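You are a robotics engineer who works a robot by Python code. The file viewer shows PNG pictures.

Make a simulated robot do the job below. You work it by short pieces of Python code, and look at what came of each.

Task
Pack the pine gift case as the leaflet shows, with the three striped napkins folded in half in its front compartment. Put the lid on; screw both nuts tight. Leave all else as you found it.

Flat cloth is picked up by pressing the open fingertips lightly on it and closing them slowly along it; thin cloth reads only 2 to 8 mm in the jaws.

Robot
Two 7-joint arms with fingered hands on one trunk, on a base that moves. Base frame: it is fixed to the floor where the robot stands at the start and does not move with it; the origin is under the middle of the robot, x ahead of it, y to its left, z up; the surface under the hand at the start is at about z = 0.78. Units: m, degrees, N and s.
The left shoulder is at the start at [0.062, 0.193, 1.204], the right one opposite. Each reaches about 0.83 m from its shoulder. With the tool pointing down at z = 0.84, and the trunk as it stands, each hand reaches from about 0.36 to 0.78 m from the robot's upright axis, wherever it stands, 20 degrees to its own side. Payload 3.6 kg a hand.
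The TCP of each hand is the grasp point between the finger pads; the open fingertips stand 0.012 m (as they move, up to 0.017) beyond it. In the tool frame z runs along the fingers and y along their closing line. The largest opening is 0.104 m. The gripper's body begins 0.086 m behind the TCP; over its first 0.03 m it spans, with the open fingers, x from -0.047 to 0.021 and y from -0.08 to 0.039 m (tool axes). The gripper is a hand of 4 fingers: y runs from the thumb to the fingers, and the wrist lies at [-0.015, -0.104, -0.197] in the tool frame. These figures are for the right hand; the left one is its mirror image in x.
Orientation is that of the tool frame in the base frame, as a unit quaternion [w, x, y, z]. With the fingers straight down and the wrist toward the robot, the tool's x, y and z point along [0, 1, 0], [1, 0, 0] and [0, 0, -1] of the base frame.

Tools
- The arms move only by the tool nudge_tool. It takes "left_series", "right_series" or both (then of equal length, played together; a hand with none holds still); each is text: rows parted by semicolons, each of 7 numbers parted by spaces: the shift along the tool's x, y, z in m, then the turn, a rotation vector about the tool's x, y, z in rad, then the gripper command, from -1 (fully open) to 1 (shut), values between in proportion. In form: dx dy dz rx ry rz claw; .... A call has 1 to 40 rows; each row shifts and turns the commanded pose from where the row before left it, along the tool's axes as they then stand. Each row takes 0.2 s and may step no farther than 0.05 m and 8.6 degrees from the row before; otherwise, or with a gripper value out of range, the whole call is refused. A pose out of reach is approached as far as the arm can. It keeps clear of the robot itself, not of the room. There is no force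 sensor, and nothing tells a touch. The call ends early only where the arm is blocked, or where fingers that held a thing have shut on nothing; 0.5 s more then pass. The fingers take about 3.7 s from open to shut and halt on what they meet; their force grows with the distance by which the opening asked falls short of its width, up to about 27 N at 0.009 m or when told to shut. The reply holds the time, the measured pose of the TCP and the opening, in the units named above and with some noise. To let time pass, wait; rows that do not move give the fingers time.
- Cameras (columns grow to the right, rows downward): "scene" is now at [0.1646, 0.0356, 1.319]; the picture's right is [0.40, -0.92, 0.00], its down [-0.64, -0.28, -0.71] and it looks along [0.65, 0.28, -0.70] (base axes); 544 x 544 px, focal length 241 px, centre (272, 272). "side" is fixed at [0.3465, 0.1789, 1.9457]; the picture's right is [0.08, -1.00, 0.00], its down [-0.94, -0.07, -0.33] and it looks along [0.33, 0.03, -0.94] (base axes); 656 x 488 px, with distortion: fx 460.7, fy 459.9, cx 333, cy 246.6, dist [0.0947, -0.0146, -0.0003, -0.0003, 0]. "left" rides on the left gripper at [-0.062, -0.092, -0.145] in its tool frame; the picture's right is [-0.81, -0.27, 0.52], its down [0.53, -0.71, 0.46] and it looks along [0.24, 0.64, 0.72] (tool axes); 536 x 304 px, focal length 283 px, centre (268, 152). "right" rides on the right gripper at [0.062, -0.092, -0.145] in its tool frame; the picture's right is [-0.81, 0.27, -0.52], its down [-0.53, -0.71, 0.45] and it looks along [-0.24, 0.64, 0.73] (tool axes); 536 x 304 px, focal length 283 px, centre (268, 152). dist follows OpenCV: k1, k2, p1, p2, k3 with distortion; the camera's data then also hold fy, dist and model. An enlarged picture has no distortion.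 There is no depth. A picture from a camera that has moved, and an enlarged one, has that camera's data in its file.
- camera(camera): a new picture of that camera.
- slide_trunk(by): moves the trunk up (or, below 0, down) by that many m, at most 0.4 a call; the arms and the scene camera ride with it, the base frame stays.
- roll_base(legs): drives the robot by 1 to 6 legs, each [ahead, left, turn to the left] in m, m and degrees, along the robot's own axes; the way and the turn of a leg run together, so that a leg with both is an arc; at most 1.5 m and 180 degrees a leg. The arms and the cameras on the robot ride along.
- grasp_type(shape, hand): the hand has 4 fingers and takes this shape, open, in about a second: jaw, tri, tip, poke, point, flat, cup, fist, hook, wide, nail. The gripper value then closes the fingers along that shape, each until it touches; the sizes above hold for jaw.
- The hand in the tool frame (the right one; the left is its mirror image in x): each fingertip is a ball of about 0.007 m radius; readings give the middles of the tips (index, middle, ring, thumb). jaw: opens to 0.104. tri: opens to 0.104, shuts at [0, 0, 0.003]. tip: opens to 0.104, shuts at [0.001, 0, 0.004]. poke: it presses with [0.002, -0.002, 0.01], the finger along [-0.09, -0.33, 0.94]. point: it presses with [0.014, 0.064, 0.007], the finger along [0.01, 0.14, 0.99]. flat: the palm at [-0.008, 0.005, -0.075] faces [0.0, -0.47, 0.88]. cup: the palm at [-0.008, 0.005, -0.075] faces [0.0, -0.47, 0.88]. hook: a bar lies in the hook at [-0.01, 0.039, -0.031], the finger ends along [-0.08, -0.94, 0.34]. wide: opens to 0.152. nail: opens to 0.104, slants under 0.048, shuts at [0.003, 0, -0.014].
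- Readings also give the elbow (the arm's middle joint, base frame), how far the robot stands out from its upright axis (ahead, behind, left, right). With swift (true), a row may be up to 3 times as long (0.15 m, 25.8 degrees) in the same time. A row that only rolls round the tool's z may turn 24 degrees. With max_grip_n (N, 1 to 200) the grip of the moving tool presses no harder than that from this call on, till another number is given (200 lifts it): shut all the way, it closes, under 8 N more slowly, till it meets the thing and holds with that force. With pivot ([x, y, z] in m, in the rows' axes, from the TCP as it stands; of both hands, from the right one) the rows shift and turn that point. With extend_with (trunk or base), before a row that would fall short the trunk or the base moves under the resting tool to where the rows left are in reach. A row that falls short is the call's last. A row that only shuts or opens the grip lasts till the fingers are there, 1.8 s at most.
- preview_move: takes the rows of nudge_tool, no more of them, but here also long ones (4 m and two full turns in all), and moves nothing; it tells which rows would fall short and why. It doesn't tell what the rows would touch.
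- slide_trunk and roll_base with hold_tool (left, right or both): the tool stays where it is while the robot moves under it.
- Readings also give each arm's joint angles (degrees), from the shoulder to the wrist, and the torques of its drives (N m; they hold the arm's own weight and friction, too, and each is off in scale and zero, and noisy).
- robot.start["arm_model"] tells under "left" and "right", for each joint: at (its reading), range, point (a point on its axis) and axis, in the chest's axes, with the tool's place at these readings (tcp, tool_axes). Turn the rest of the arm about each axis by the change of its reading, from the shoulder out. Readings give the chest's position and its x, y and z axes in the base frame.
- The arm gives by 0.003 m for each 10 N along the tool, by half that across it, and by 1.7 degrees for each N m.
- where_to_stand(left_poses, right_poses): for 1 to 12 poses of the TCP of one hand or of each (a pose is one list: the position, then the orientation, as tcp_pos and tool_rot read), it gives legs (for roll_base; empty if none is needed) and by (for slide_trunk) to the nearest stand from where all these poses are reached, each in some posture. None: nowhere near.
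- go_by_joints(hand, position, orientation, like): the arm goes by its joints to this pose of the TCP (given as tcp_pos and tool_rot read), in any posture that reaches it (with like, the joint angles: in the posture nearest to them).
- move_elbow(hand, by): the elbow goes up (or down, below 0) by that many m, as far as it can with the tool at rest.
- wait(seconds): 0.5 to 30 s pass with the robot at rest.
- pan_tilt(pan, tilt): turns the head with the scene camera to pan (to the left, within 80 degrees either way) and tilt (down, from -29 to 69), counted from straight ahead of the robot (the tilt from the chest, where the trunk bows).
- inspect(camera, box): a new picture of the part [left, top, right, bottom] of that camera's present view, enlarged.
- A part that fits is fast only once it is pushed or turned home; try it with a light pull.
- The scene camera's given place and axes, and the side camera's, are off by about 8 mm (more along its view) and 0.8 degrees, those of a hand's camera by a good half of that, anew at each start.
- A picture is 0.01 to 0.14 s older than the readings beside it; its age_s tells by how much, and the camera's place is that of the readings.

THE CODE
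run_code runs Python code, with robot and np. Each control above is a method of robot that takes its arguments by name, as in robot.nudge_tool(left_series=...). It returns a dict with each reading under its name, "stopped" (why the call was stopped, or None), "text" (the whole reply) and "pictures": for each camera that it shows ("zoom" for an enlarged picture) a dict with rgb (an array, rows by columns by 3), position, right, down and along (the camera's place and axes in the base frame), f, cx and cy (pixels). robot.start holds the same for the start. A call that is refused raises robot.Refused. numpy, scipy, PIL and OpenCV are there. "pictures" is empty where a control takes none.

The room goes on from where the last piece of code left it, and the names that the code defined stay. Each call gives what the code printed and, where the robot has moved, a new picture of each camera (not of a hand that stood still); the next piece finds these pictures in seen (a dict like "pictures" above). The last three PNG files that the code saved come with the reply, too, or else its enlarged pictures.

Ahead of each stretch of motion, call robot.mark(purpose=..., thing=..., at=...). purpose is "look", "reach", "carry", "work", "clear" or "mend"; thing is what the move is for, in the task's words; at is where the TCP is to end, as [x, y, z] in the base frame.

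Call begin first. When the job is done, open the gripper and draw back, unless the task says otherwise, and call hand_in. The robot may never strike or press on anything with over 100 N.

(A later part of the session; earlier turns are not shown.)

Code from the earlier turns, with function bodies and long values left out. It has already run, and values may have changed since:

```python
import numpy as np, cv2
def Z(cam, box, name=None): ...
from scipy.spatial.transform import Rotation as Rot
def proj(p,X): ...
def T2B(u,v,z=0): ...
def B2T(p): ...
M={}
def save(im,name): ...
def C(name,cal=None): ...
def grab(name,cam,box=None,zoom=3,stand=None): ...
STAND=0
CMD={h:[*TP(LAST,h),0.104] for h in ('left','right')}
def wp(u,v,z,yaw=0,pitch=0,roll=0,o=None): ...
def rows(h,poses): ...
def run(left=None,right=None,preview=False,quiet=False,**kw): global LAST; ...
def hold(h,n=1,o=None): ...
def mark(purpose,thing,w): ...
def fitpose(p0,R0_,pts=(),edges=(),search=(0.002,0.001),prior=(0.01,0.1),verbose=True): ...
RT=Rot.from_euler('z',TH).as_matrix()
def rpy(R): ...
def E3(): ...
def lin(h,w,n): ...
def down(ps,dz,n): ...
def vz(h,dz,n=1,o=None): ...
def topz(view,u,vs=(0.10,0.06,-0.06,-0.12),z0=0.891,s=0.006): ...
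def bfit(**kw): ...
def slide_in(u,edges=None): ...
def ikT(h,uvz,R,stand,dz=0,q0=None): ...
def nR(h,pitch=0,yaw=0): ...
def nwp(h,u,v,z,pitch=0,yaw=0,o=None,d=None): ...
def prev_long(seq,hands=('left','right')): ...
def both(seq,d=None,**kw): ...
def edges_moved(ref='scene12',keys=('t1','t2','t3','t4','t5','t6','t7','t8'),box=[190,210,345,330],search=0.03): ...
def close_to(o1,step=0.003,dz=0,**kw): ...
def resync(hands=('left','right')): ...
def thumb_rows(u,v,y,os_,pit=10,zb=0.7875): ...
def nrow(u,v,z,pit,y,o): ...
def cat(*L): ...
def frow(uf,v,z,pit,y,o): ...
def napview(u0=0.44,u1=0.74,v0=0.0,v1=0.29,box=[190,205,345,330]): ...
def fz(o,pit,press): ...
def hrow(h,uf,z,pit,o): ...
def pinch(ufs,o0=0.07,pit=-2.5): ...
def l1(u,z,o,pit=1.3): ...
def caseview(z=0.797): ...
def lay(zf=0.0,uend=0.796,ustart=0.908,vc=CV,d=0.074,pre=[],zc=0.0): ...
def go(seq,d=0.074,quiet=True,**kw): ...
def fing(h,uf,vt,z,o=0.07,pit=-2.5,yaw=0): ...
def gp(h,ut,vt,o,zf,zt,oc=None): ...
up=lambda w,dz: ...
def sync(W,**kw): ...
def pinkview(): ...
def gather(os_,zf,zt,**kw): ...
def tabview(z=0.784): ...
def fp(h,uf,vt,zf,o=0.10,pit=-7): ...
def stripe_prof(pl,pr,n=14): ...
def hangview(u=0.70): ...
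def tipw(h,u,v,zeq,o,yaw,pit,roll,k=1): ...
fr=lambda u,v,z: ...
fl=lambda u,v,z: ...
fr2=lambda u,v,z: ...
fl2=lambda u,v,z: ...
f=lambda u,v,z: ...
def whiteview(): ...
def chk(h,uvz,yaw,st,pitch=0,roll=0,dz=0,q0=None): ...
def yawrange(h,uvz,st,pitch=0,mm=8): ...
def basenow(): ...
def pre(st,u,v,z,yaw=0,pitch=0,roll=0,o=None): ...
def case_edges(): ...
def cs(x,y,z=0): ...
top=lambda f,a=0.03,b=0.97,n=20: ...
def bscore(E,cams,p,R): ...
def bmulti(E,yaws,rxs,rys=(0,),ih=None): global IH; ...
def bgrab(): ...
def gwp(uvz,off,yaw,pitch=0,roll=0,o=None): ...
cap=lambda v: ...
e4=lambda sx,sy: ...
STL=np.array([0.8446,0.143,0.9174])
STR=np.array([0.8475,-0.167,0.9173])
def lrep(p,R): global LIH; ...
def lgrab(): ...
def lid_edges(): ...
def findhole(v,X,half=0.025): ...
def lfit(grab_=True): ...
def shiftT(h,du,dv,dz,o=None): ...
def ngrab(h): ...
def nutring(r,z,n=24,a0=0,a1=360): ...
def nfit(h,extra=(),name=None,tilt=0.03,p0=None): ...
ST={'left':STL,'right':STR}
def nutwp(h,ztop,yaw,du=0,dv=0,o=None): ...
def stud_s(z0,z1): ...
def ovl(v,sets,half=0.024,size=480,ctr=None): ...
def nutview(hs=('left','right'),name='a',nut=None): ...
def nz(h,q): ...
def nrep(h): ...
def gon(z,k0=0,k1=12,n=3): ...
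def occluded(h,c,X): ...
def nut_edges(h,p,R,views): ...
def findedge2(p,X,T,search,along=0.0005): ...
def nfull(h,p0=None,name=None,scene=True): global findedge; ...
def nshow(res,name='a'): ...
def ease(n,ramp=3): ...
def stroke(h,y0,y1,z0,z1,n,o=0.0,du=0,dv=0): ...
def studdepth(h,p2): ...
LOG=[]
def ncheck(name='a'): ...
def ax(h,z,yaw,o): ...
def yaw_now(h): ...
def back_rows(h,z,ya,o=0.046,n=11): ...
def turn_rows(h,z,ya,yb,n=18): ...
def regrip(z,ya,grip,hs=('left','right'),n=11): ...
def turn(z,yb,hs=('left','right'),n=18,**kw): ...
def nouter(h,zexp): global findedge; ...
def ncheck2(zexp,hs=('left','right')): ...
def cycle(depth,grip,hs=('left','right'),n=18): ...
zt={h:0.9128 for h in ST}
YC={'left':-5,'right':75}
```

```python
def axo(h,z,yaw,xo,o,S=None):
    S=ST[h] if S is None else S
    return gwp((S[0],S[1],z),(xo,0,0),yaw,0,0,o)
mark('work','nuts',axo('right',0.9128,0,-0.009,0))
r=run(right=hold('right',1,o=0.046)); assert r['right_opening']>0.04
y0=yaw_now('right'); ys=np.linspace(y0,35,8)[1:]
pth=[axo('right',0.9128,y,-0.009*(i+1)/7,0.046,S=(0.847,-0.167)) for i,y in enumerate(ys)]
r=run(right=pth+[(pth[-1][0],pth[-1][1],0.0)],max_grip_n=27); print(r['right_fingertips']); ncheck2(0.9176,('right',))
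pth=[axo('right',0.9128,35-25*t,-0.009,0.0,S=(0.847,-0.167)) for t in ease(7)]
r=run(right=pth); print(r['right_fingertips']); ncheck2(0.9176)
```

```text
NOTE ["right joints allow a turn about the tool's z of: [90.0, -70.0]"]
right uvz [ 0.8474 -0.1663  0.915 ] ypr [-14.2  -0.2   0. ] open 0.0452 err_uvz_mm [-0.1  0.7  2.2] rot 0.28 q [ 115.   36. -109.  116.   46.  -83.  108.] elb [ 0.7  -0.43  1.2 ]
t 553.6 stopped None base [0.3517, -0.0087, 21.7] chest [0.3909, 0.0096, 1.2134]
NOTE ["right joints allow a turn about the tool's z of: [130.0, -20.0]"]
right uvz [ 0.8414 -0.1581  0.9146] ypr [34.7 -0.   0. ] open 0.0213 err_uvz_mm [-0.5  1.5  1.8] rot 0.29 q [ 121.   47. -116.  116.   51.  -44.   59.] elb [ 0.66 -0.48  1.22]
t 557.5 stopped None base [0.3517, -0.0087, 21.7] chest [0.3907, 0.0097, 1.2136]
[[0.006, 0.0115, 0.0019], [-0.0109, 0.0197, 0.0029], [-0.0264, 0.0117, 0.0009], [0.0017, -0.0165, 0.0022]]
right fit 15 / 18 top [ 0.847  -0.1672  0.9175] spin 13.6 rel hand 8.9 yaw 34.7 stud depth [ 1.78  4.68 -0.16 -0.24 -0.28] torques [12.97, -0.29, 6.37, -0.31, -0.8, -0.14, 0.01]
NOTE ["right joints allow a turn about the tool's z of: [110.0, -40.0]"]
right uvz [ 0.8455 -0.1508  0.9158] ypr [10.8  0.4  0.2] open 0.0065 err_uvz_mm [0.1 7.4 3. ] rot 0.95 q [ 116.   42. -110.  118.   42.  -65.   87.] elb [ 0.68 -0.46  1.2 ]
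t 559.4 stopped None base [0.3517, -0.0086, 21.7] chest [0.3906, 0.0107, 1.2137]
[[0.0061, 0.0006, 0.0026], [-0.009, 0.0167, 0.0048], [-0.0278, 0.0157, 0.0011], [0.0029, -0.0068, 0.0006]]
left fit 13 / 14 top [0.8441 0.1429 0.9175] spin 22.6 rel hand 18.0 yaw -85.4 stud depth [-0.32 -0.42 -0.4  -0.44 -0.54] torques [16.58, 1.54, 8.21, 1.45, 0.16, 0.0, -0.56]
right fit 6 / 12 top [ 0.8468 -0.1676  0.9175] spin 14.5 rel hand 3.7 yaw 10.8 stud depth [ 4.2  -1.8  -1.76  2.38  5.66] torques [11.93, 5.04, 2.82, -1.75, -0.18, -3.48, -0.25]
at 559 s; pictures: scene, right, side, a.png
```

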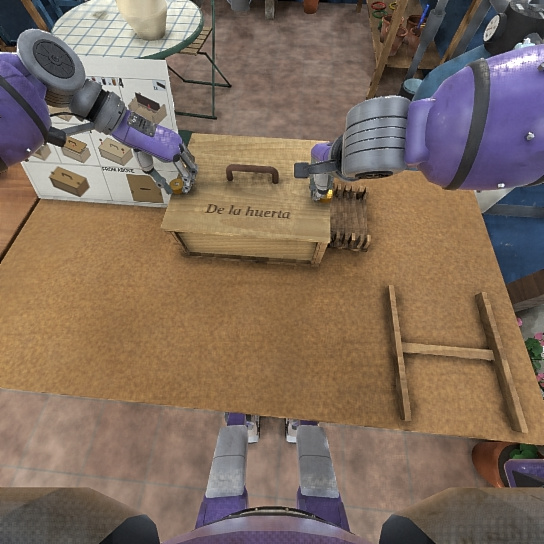

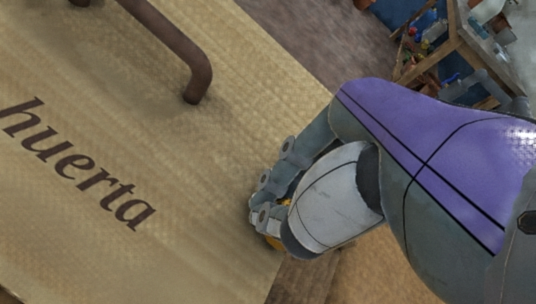

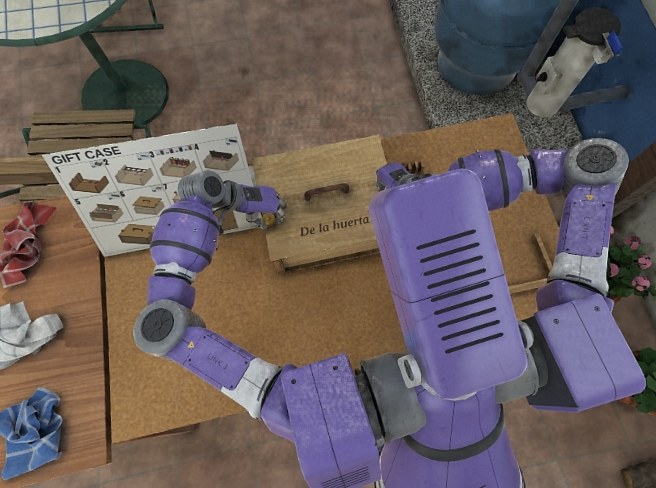

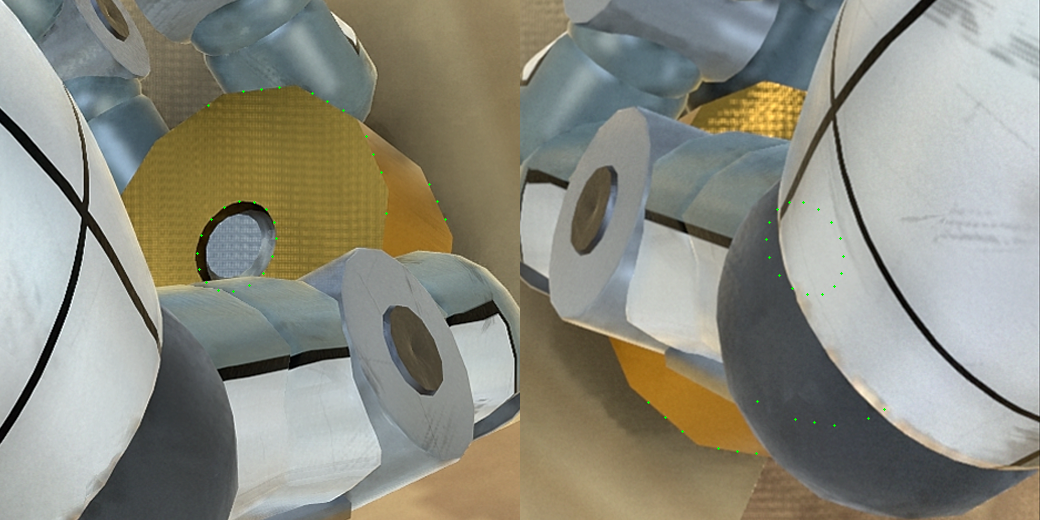

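```python
mark('mend','nuts',axo('right',0.9128,0,-0.003,0))
r=run(right=hold('right',1,o=0.046))
if r['right_opening']<0.04: r=run(right=hold('right',1,o=0.046))
assert r['right_opening']>0.04
y0=yaw_now('right'); ys=np.linspace(y0,48,6)[1:]; S_=(0.847,-0.167)
pth=[axo('right',0.9125,y,-0.009+0.0062*(i+1)/5,0.046,S=S_) for i,y in enumerate(ys)]
r=run(right=pth+[(pth[-1][0],pth[-1][1],0.0)],max_grip_n=27); print(r['right_fingertips']); ncheck2(0.9176,('right',))
pth=[axo('right',0.9125,48-38*t,-0.0028,0.0,S=S_) for t in ease(9)]
r=run(right=pth); print(r['right_fingertips']); ncheck2(0.9176)
```

```text
NOTE ["right joints allow a turn about the tool's z of: [110.0, -40.0]"]
right uvz [ 0.8458 -0.1575  0.9146] ypr [ 9.9  0.2 -0.3] open 0.047 err_uvz_mm [0.4 0.6 1.8] rot 0.36 q [ 116.   42. -110.  118.   42.  -66.   87.] elb [ 0.68 -0.46  1.2 ]
t 560.6 stopped None base [0.3517, -0.0087, 21.7] chest [0.3908, 0.0094, 1.2137]
NOTE ["right joints allow a turn about the tool's z of: [150.0, 0.0]"]
right uvz [ 0.8449 -0.1646  0.9141] ypr [47.8 -0.1 -0.2] open 0.021 err_uvz_mm [-0.   0.6  1.6] rot 0.3 q [ 125.   48. -121.  112.   65.  -33.   35.] elb [ 0.66 -0.48  1.23]
t 563.9 stopped None base [0.3517, -0.0087, 21.7] chest [0.3905, 0.0093, 1.2139]
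[[0.0058, 0.0161, 0.004], [-0.0109, 0.0182, 0.004], [-0.0272, 0.0128, 0.0008], [0.0, -0.0193, 0.0035]]
right fit 25 / 29 top [ 0.8474 -0.1678  0.9171] spin 12.1 rel hand 24.3 yaw 47.8 stud depth [-0.46 -0.42 -0.4  -0.44 -0.38] torques [13.75, -0.94, 6.58, -0.48, -0.39, 0.56, 0.02]
NOTE ["right joints allow a turn about the tool's z of: [110.0, -40.0]"]
right uvz [ 0.8485 -0.1576  0.9129] ypr [10.6  0.2  0.3] open 0.018 err_uvz_mm [2.  6.6 0.4] rot 0.68 q [ 117.   42. -112.  118.   42.  -64.   87.] elb [ 0.68 -0.46  1.2 ]
t 566.2 stopped None base [0.3518, -0.0085, 21.7] chest [0.3916, 0.0111, 1.2133]
[[0.0054, 0.009, 0.0015], [-0.0119, 0.0167, 0.0035], [-0.0272, 0.0128, 0.0008], [0.0139, 0.0055, -0.0075]]
left fit 15 / 15 top [0.8442 0.1429 0.9177] spin 21.0 rel hand 16.6 yaw -85.5 stud depth [-0.28 -0.38 -0.34 -0.38 -0.46] torques [17.22, 2.06, 8.39, 1.52, 0.04, 0.36, -0.56]
right fit 19 / 38 top [ 0.847  -0.1681  0.9172] spin 14.0 rel hand 3.4 yaw 10.6 stud depth [2.44 1.76 2.76 1.34 0.62] torques [13.33, 3.43, 4.87, -0.54, -0.22, -2.52, -0.15]
at 566 s; pictures: scene, right, side, a.png
```

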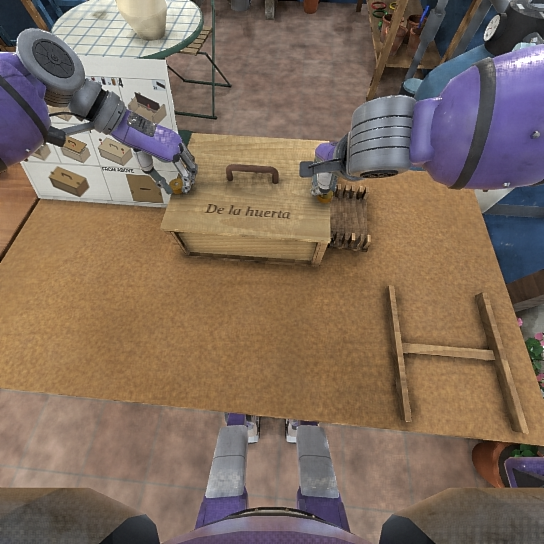

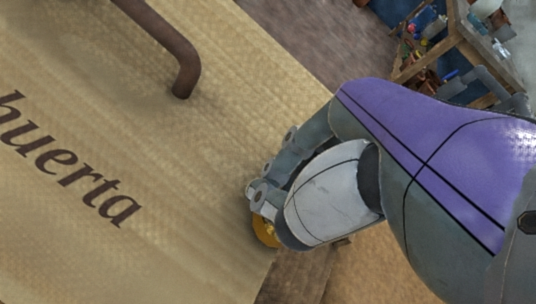

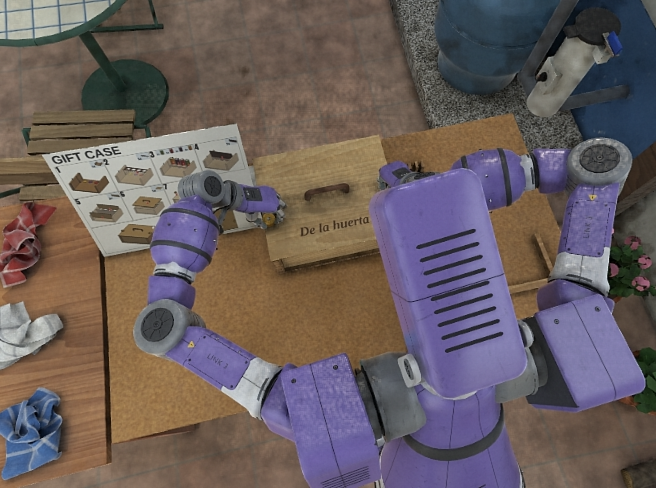

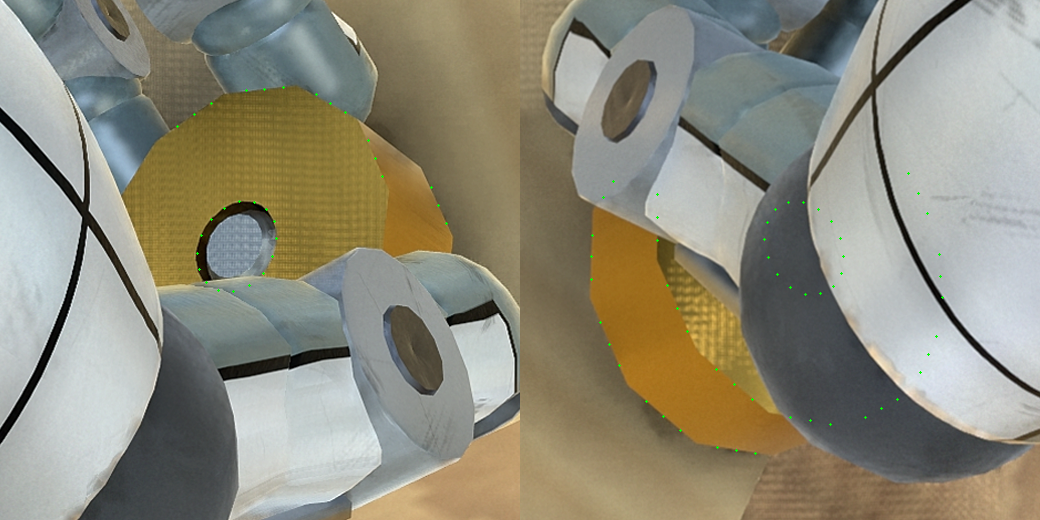

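```python
mark('clear','nuts',up(CMD['right'],0.08))
r=run(left=hold('left',1,o=0.055),right=hold('right',1,o=0.055))
if min(r['left_opening'],r['right_opening'])<0.048: r=run(left=hold('left',1,o=0.055),right=hold('right',1,o=0.055))
print(r['left_fingertips'],r['right_fingertips']); ncheck2(0.9174)
for l in LOG[-26:]: print(l[0],l[1],round(l[2],2),*[round(float(x),1) for x in l[3:]])
```

```text
NOTE ["left joints allow a turn about the tool's z of: [110.0, -220.0]", "right joints allow a turn about the tool's z of: [110.0, -40.0]"]
left uvz [0.8448 0.1437 0.9143] ypr [-86.4   0.2   0.2] open 0.0545 err_uvz_mm [0.2 0.7 1.5] rot 0.43 q [ 95.  49. -75.  76. 112. -73. -72.] elb [0.57 0.33 1.13]
right uvz [ 0.8472 -0.1633  0.914 ] ypr [ 9.9  0.1 -0.1] open 0.056 err_uvz_mm [0.7 1.  1.5] rot 0.15 q [ 118.   43. -112.  118.   43.  -64.   87.] elb [ 0.68 -0.46  1.2 ]
t 568.1 stopped None base [0.3517, -0.0086, 21.7] chest [0.3911, 0.0095, 1.2133]
[[-0.0062, 0.0347, 0.0042], [0.01, 0.035, 0.0041], [0.0279, 0.0356, 0.0002], [-0.0013, -0.0363, 0.0029]] [[0.0055, 0.0339, 0.0046], [-0.0119, 0.0351, 0.0037], [-0.0283, 0.0348, 0.001], [0.0004, -0.0365, 0.0027]]
left fit 47 / 51 top [0.8441 0.1432 0.9184] spin 23.7 rel hand 20.0 yaw -86.4 stud depth [-0.12 -0.18 -0.14 -0.14 -0.22] torques [15.99, 1.18, 8.05, 1.95, 0.72, 0.09, -0.12]
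right fit 42 / 51 top [ 0.8469 -0.1679  0.9176] spin 13.7 rel hand 3.8 yaw 9.9 stud depth [-0.18 -0.22 -0.2  -0.2  -0.26] torques [13.02, -1.24, 6.14, 0.68, -0.63, -0.01, 0.06]
532.1 left 0.42 4.7 54.9
532.1 right 0.34 25.3 134.7
535.3 left -0.02 5.1 -65.1
535.3 right -0.04 25.1 14.9
537.6 left -0.16 24.9 -105.2
537.6 right -0.18 17.1 -25.0
539.2 left -0.22 23.8 -139.9
539.2 right -0.28 15.4 -60.2
545.5 left -0.3 23.0 -5.2
545.5 right -0.28 16.6 74.6
547.2 left -0.28 20.2 -29.8
547.2 right -0.16 9.6 50.0
548.8 left -0.28 5.4 -49.5
548.8 right -0.36 24.8 30.7
550.5 left -0.32 27.1 -73.0
550.5 right -0.22 15.0 6.9
552.1 left -0.36 22.7 -85.1
552.1 right -0.32 12.4 -13.9
557.5 right -0.16 13.6 34.7
559.4 left -0.42 22.6 -85.4
559.4 right 2.38 14.5 10.8
563.9 right -0.42 12.1 47.8
566.2 left -0.38 21.0 -85.5
566.2 right 1.76 14.0 10.6
568.1 left -0.14 23.7 -86.4
568.1 right -0.2 13.7 9.9
at 568 s; pictures: scene, right, left, side, a.png
```

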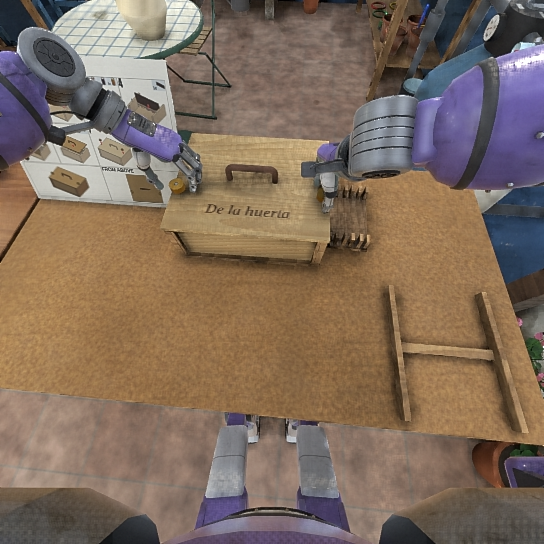

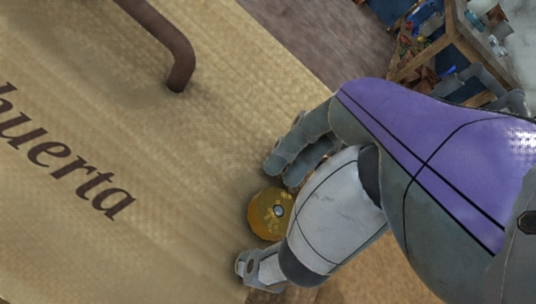

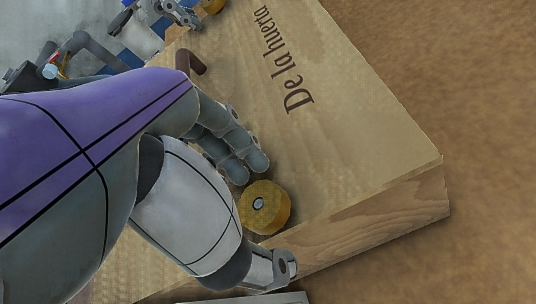

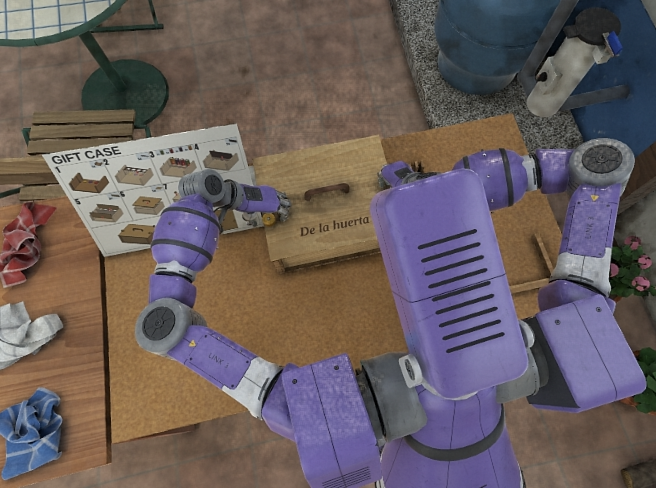

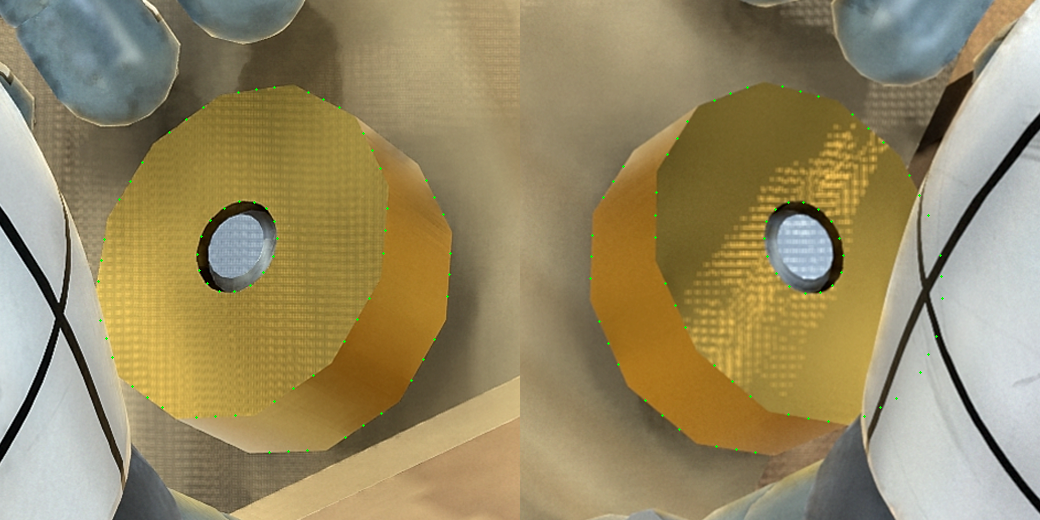

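```python
W=dict(left=[up(CMD['left'],0.06),wp(0.72,0.27,1.02,-50,0,0,0.07)],right=[up(CMD['right'],0.06),wp(0.72,-0.33,1.02,25,0,0,0.07)])
P_=sync(W,vmax=0.04,wmax=7,acc=0.012)
pv=robot.preview_move(**{h+'_series':rows(h,p) for h,p in P_.items()}); print(pv['text'][:80])
if 'every row is in reach' in pv['text']:
    mark('clear','nuts',W['right'][-1]); r=run(**P_)
    save(Z('scene',[145,110,365,300])['rgb'],'a')
    grab('lF','left',None,4); c=C('lF'); print(proj(c,[T2B(*STL),T2B(*STR)]))
    save(cv2.resize(M['lF']['rgb'],None,fx=0.6,fy=0.6,interpolation=cv2.INTER_AREA),'b')
    d=grab('dF','side',None,2); save(d['rgb'],'c')
```

```text
right hand would fall short: row 9 (row 9: joint 4 at its end (1 is at the shoul
at 568 s; pictures: scene, side
```

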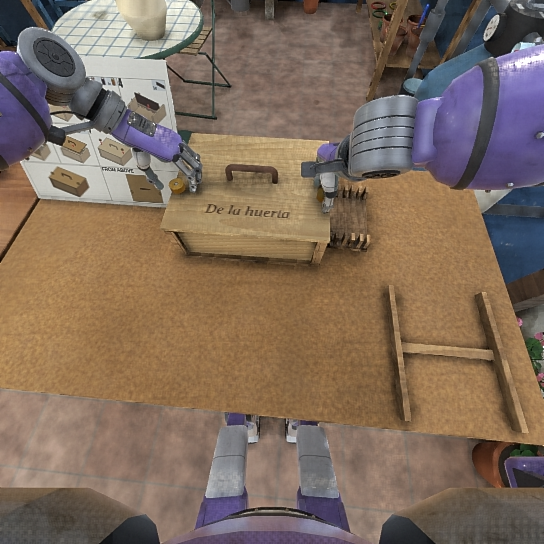

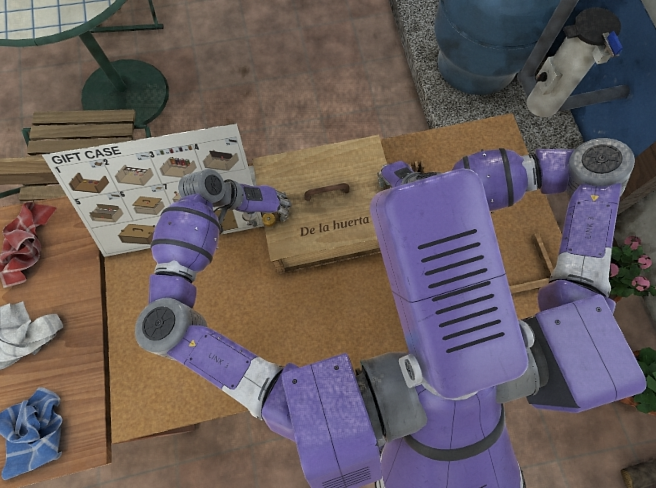

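```python
W=dict(left=[up(CMD['left'],0.06),wp(0.72,0.30,0.99,-45,10,-10,0.07)],right=[up(CMD['right'],0.06),wp(0.76,-0.38,0.99,45,10,10,0.07)])
P_=sync(W,vmax=0.04,wmax=7,acc=0.012)
pv=robot.preview_move(**{h+'_series':rows(h,p) for h,p in P_.items()}); print(pv['text'][:200])
if 'every row is in reach' in pv['text']:
    mark('clear','nuts',W['right'][-1]); r=run(**P_)
    save(Z('scene',[145,110,365,300])['rgb'],'a')
    ims=[]
    for h in ('left','right'):
        c=robot.inspect(camera=h,box=[0,0,536,304])['pictures']['zoom']; c['cam']=h; c['stand']=STAND; uv=proj(C(c),T2B(ST[h][0],ST[h][1],0.905))[0]; print(h,uv)
        x=int(np.clip(uv[0],45,491)); y=int(np.clip(uv[1],26,278)); ims.append(Z(h,[x-45,y-26,x+45,y+26])['rgb'])
    save(np.hstack([i[:300] for i in ims]),'b')
    d=grab('dF','side',None,2); save(d['rgb'],'c')
```

```text
every row is in reach
left fingertips at the last pose, as now bent (base frame): [[0.633, 0.47, 0.995], [0.641, 0.485, 0.992], [0.65, 0.5, 0.993], [0.574, 0.508, 0.983]]
right fingertips at the last 
NOTE ["left joints allow a turn about the tool's z of: [130.0, -200.0]", "right joints allow a turn about the tool's z of: [170.0, -170.0]"]
left uvz [0.7202 0.301  0.9917] ypr [-45.   10.  -10.1] open 0.0678 err_uvz_mm [0.2 1.  1.7] rot 0.14 q [ 86.  91. -70.  96. 135. -59. -58.] elb [0.37 0.4  1.2 ]
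right uvz [ 0.7598 -0.3795  0.992 ] ypr [44.8 10.3 10. ] open 0.0685 err_uvz_mm [-0.2  0.5  2. ] rot 0.33 q [ 129.   99. -111.  118.  117.  -46.  -32.] elb [ 0.42 -0.61  1.19]
t 570.5 stopped None base [0.3517, -0.0087, 21.7] chest [0.3913, 0.0093, 1.2122]
left [277.0362 121.3455]
right [216.4798  96.4591]
at 571 s; pictures: scene, right, left, side, a.png, b.png, c.png
```

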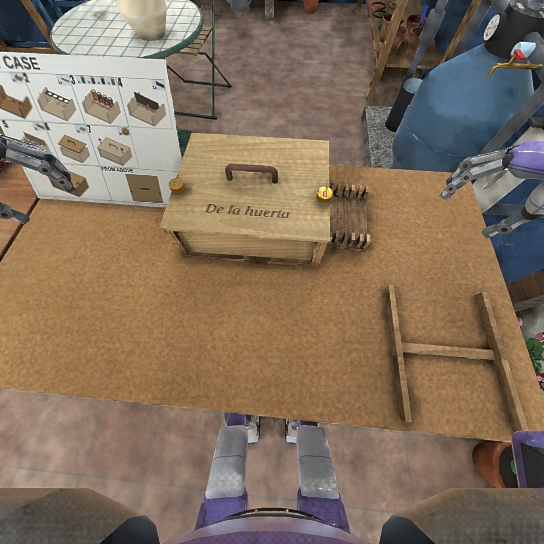

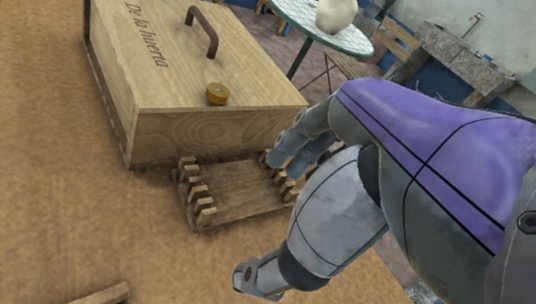

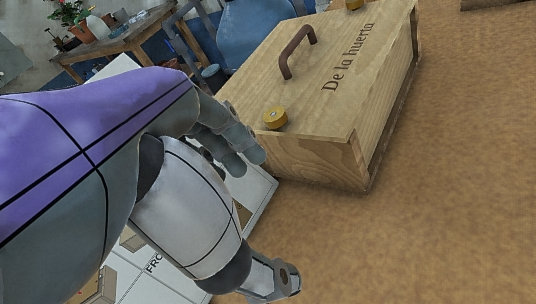

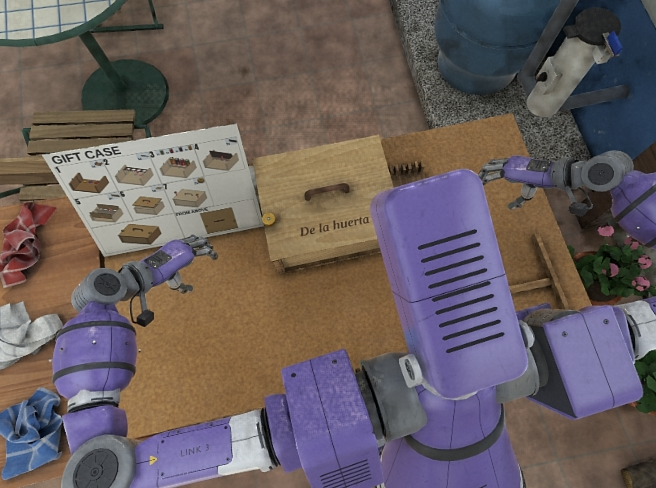

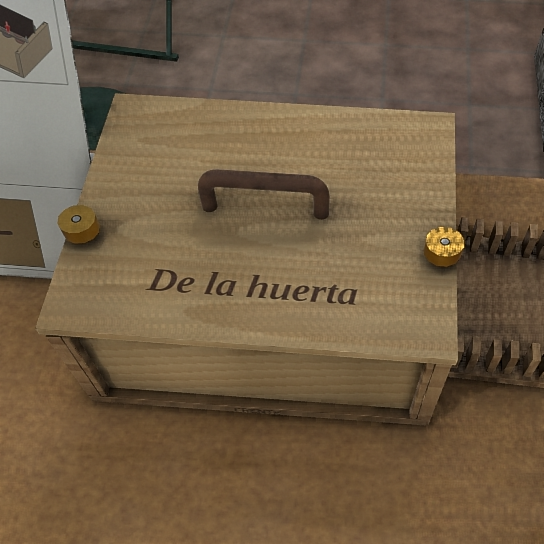

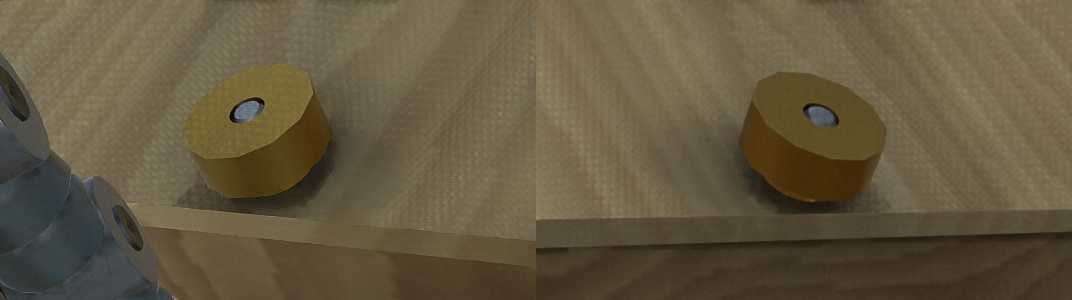

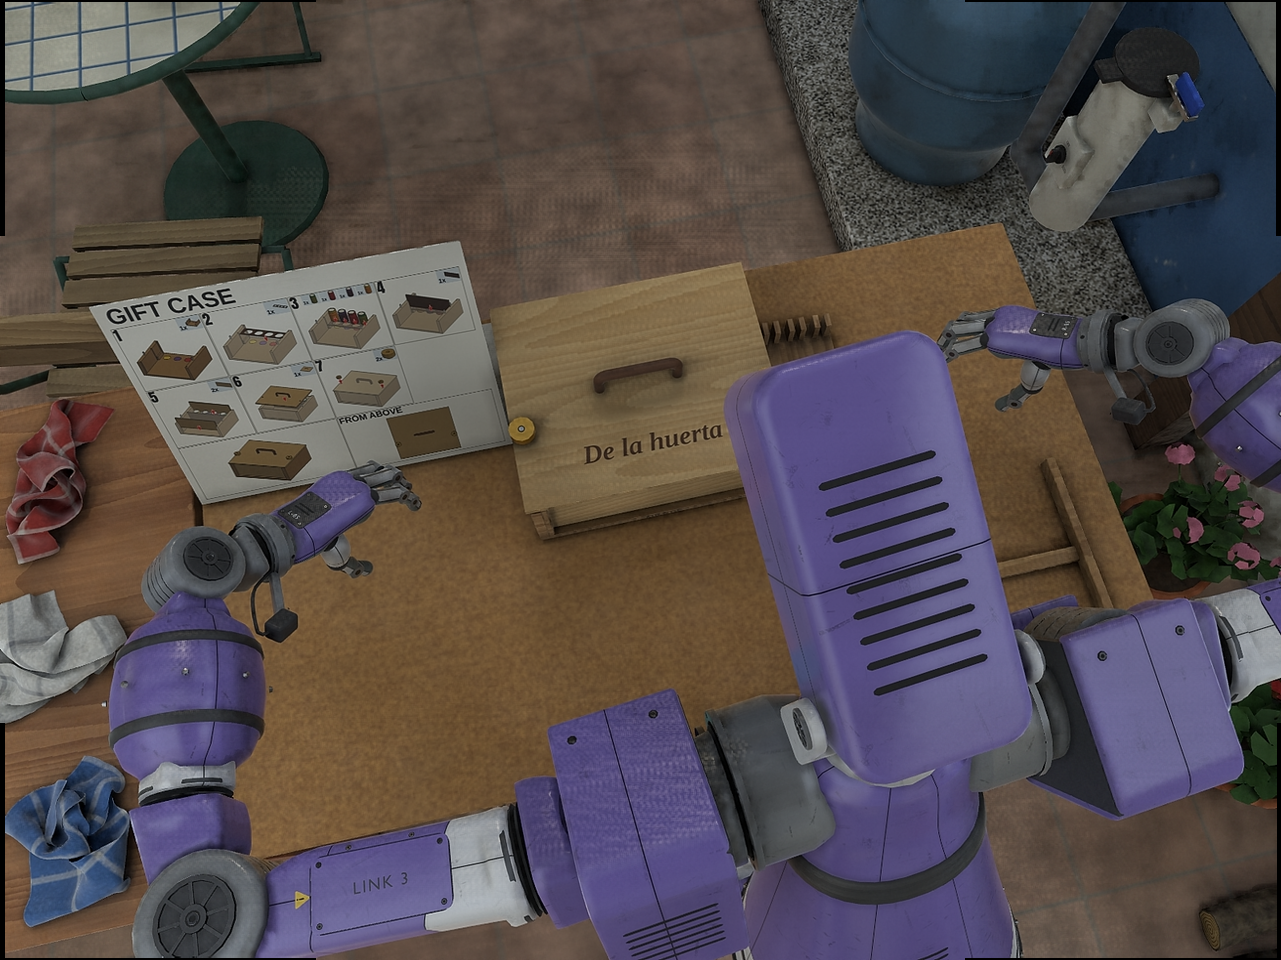

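```python
a=robot.start['pictures']['side']['rgb']; b=robot.camera(camera='side')['pictures']['side']['rgb']
save(np.hstack([a,b]),'a')
grab('sF','scene',[150,120,345,275],6); M['sl']=M['sF']; grab('dl2','side',[240,120,400,285],6)
E=[e for e in lid_edges() if e[0]!='ll' and len(e[1])!=16]
p,R=fitpose(T2B(0.8866,-0.0116,0.8995),RT@Rot.from_euler('z',0.2,degrees=True).as_matrix(),[],E,search=(0.002,0.001)); print(B2T(p),rpy(R))
```

```text
pts res mm []
sl n18 0.01±0.11 | sl n18 0.10±0.09 | sl n19 0.17±0.29 | sl n20 0.02±0.04 | dl2 n18 -0.33±0.15 | dl2 n9 0.03±0.15
[ 0.8872 -0.0118  0.8983] [ 0.11 -0.    0.18]
at 571 s; pictures: a.png
```

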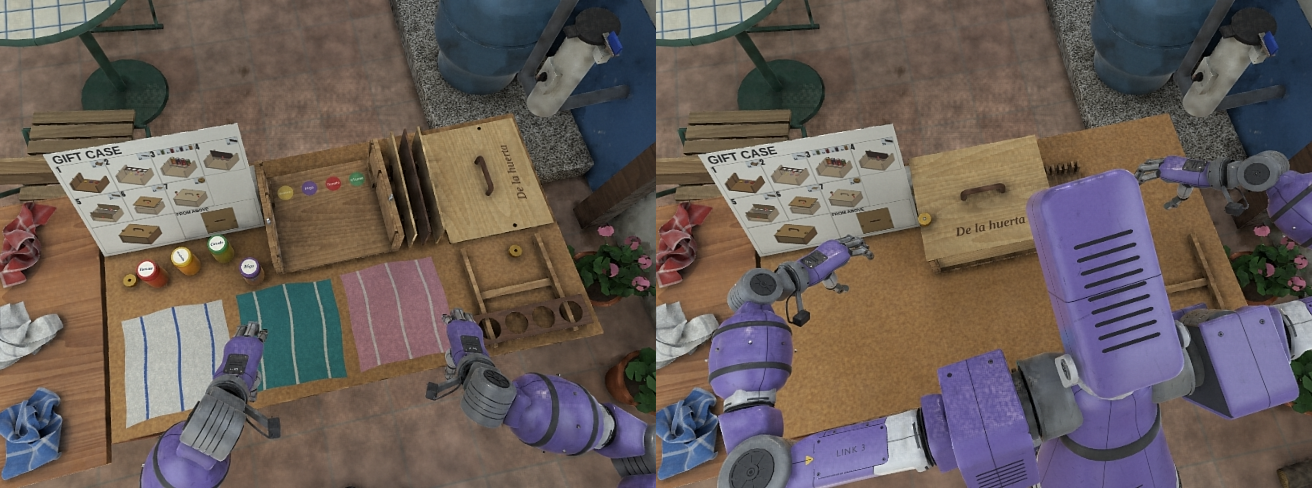

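Request:
hand_in()

```text
Handed in.
```

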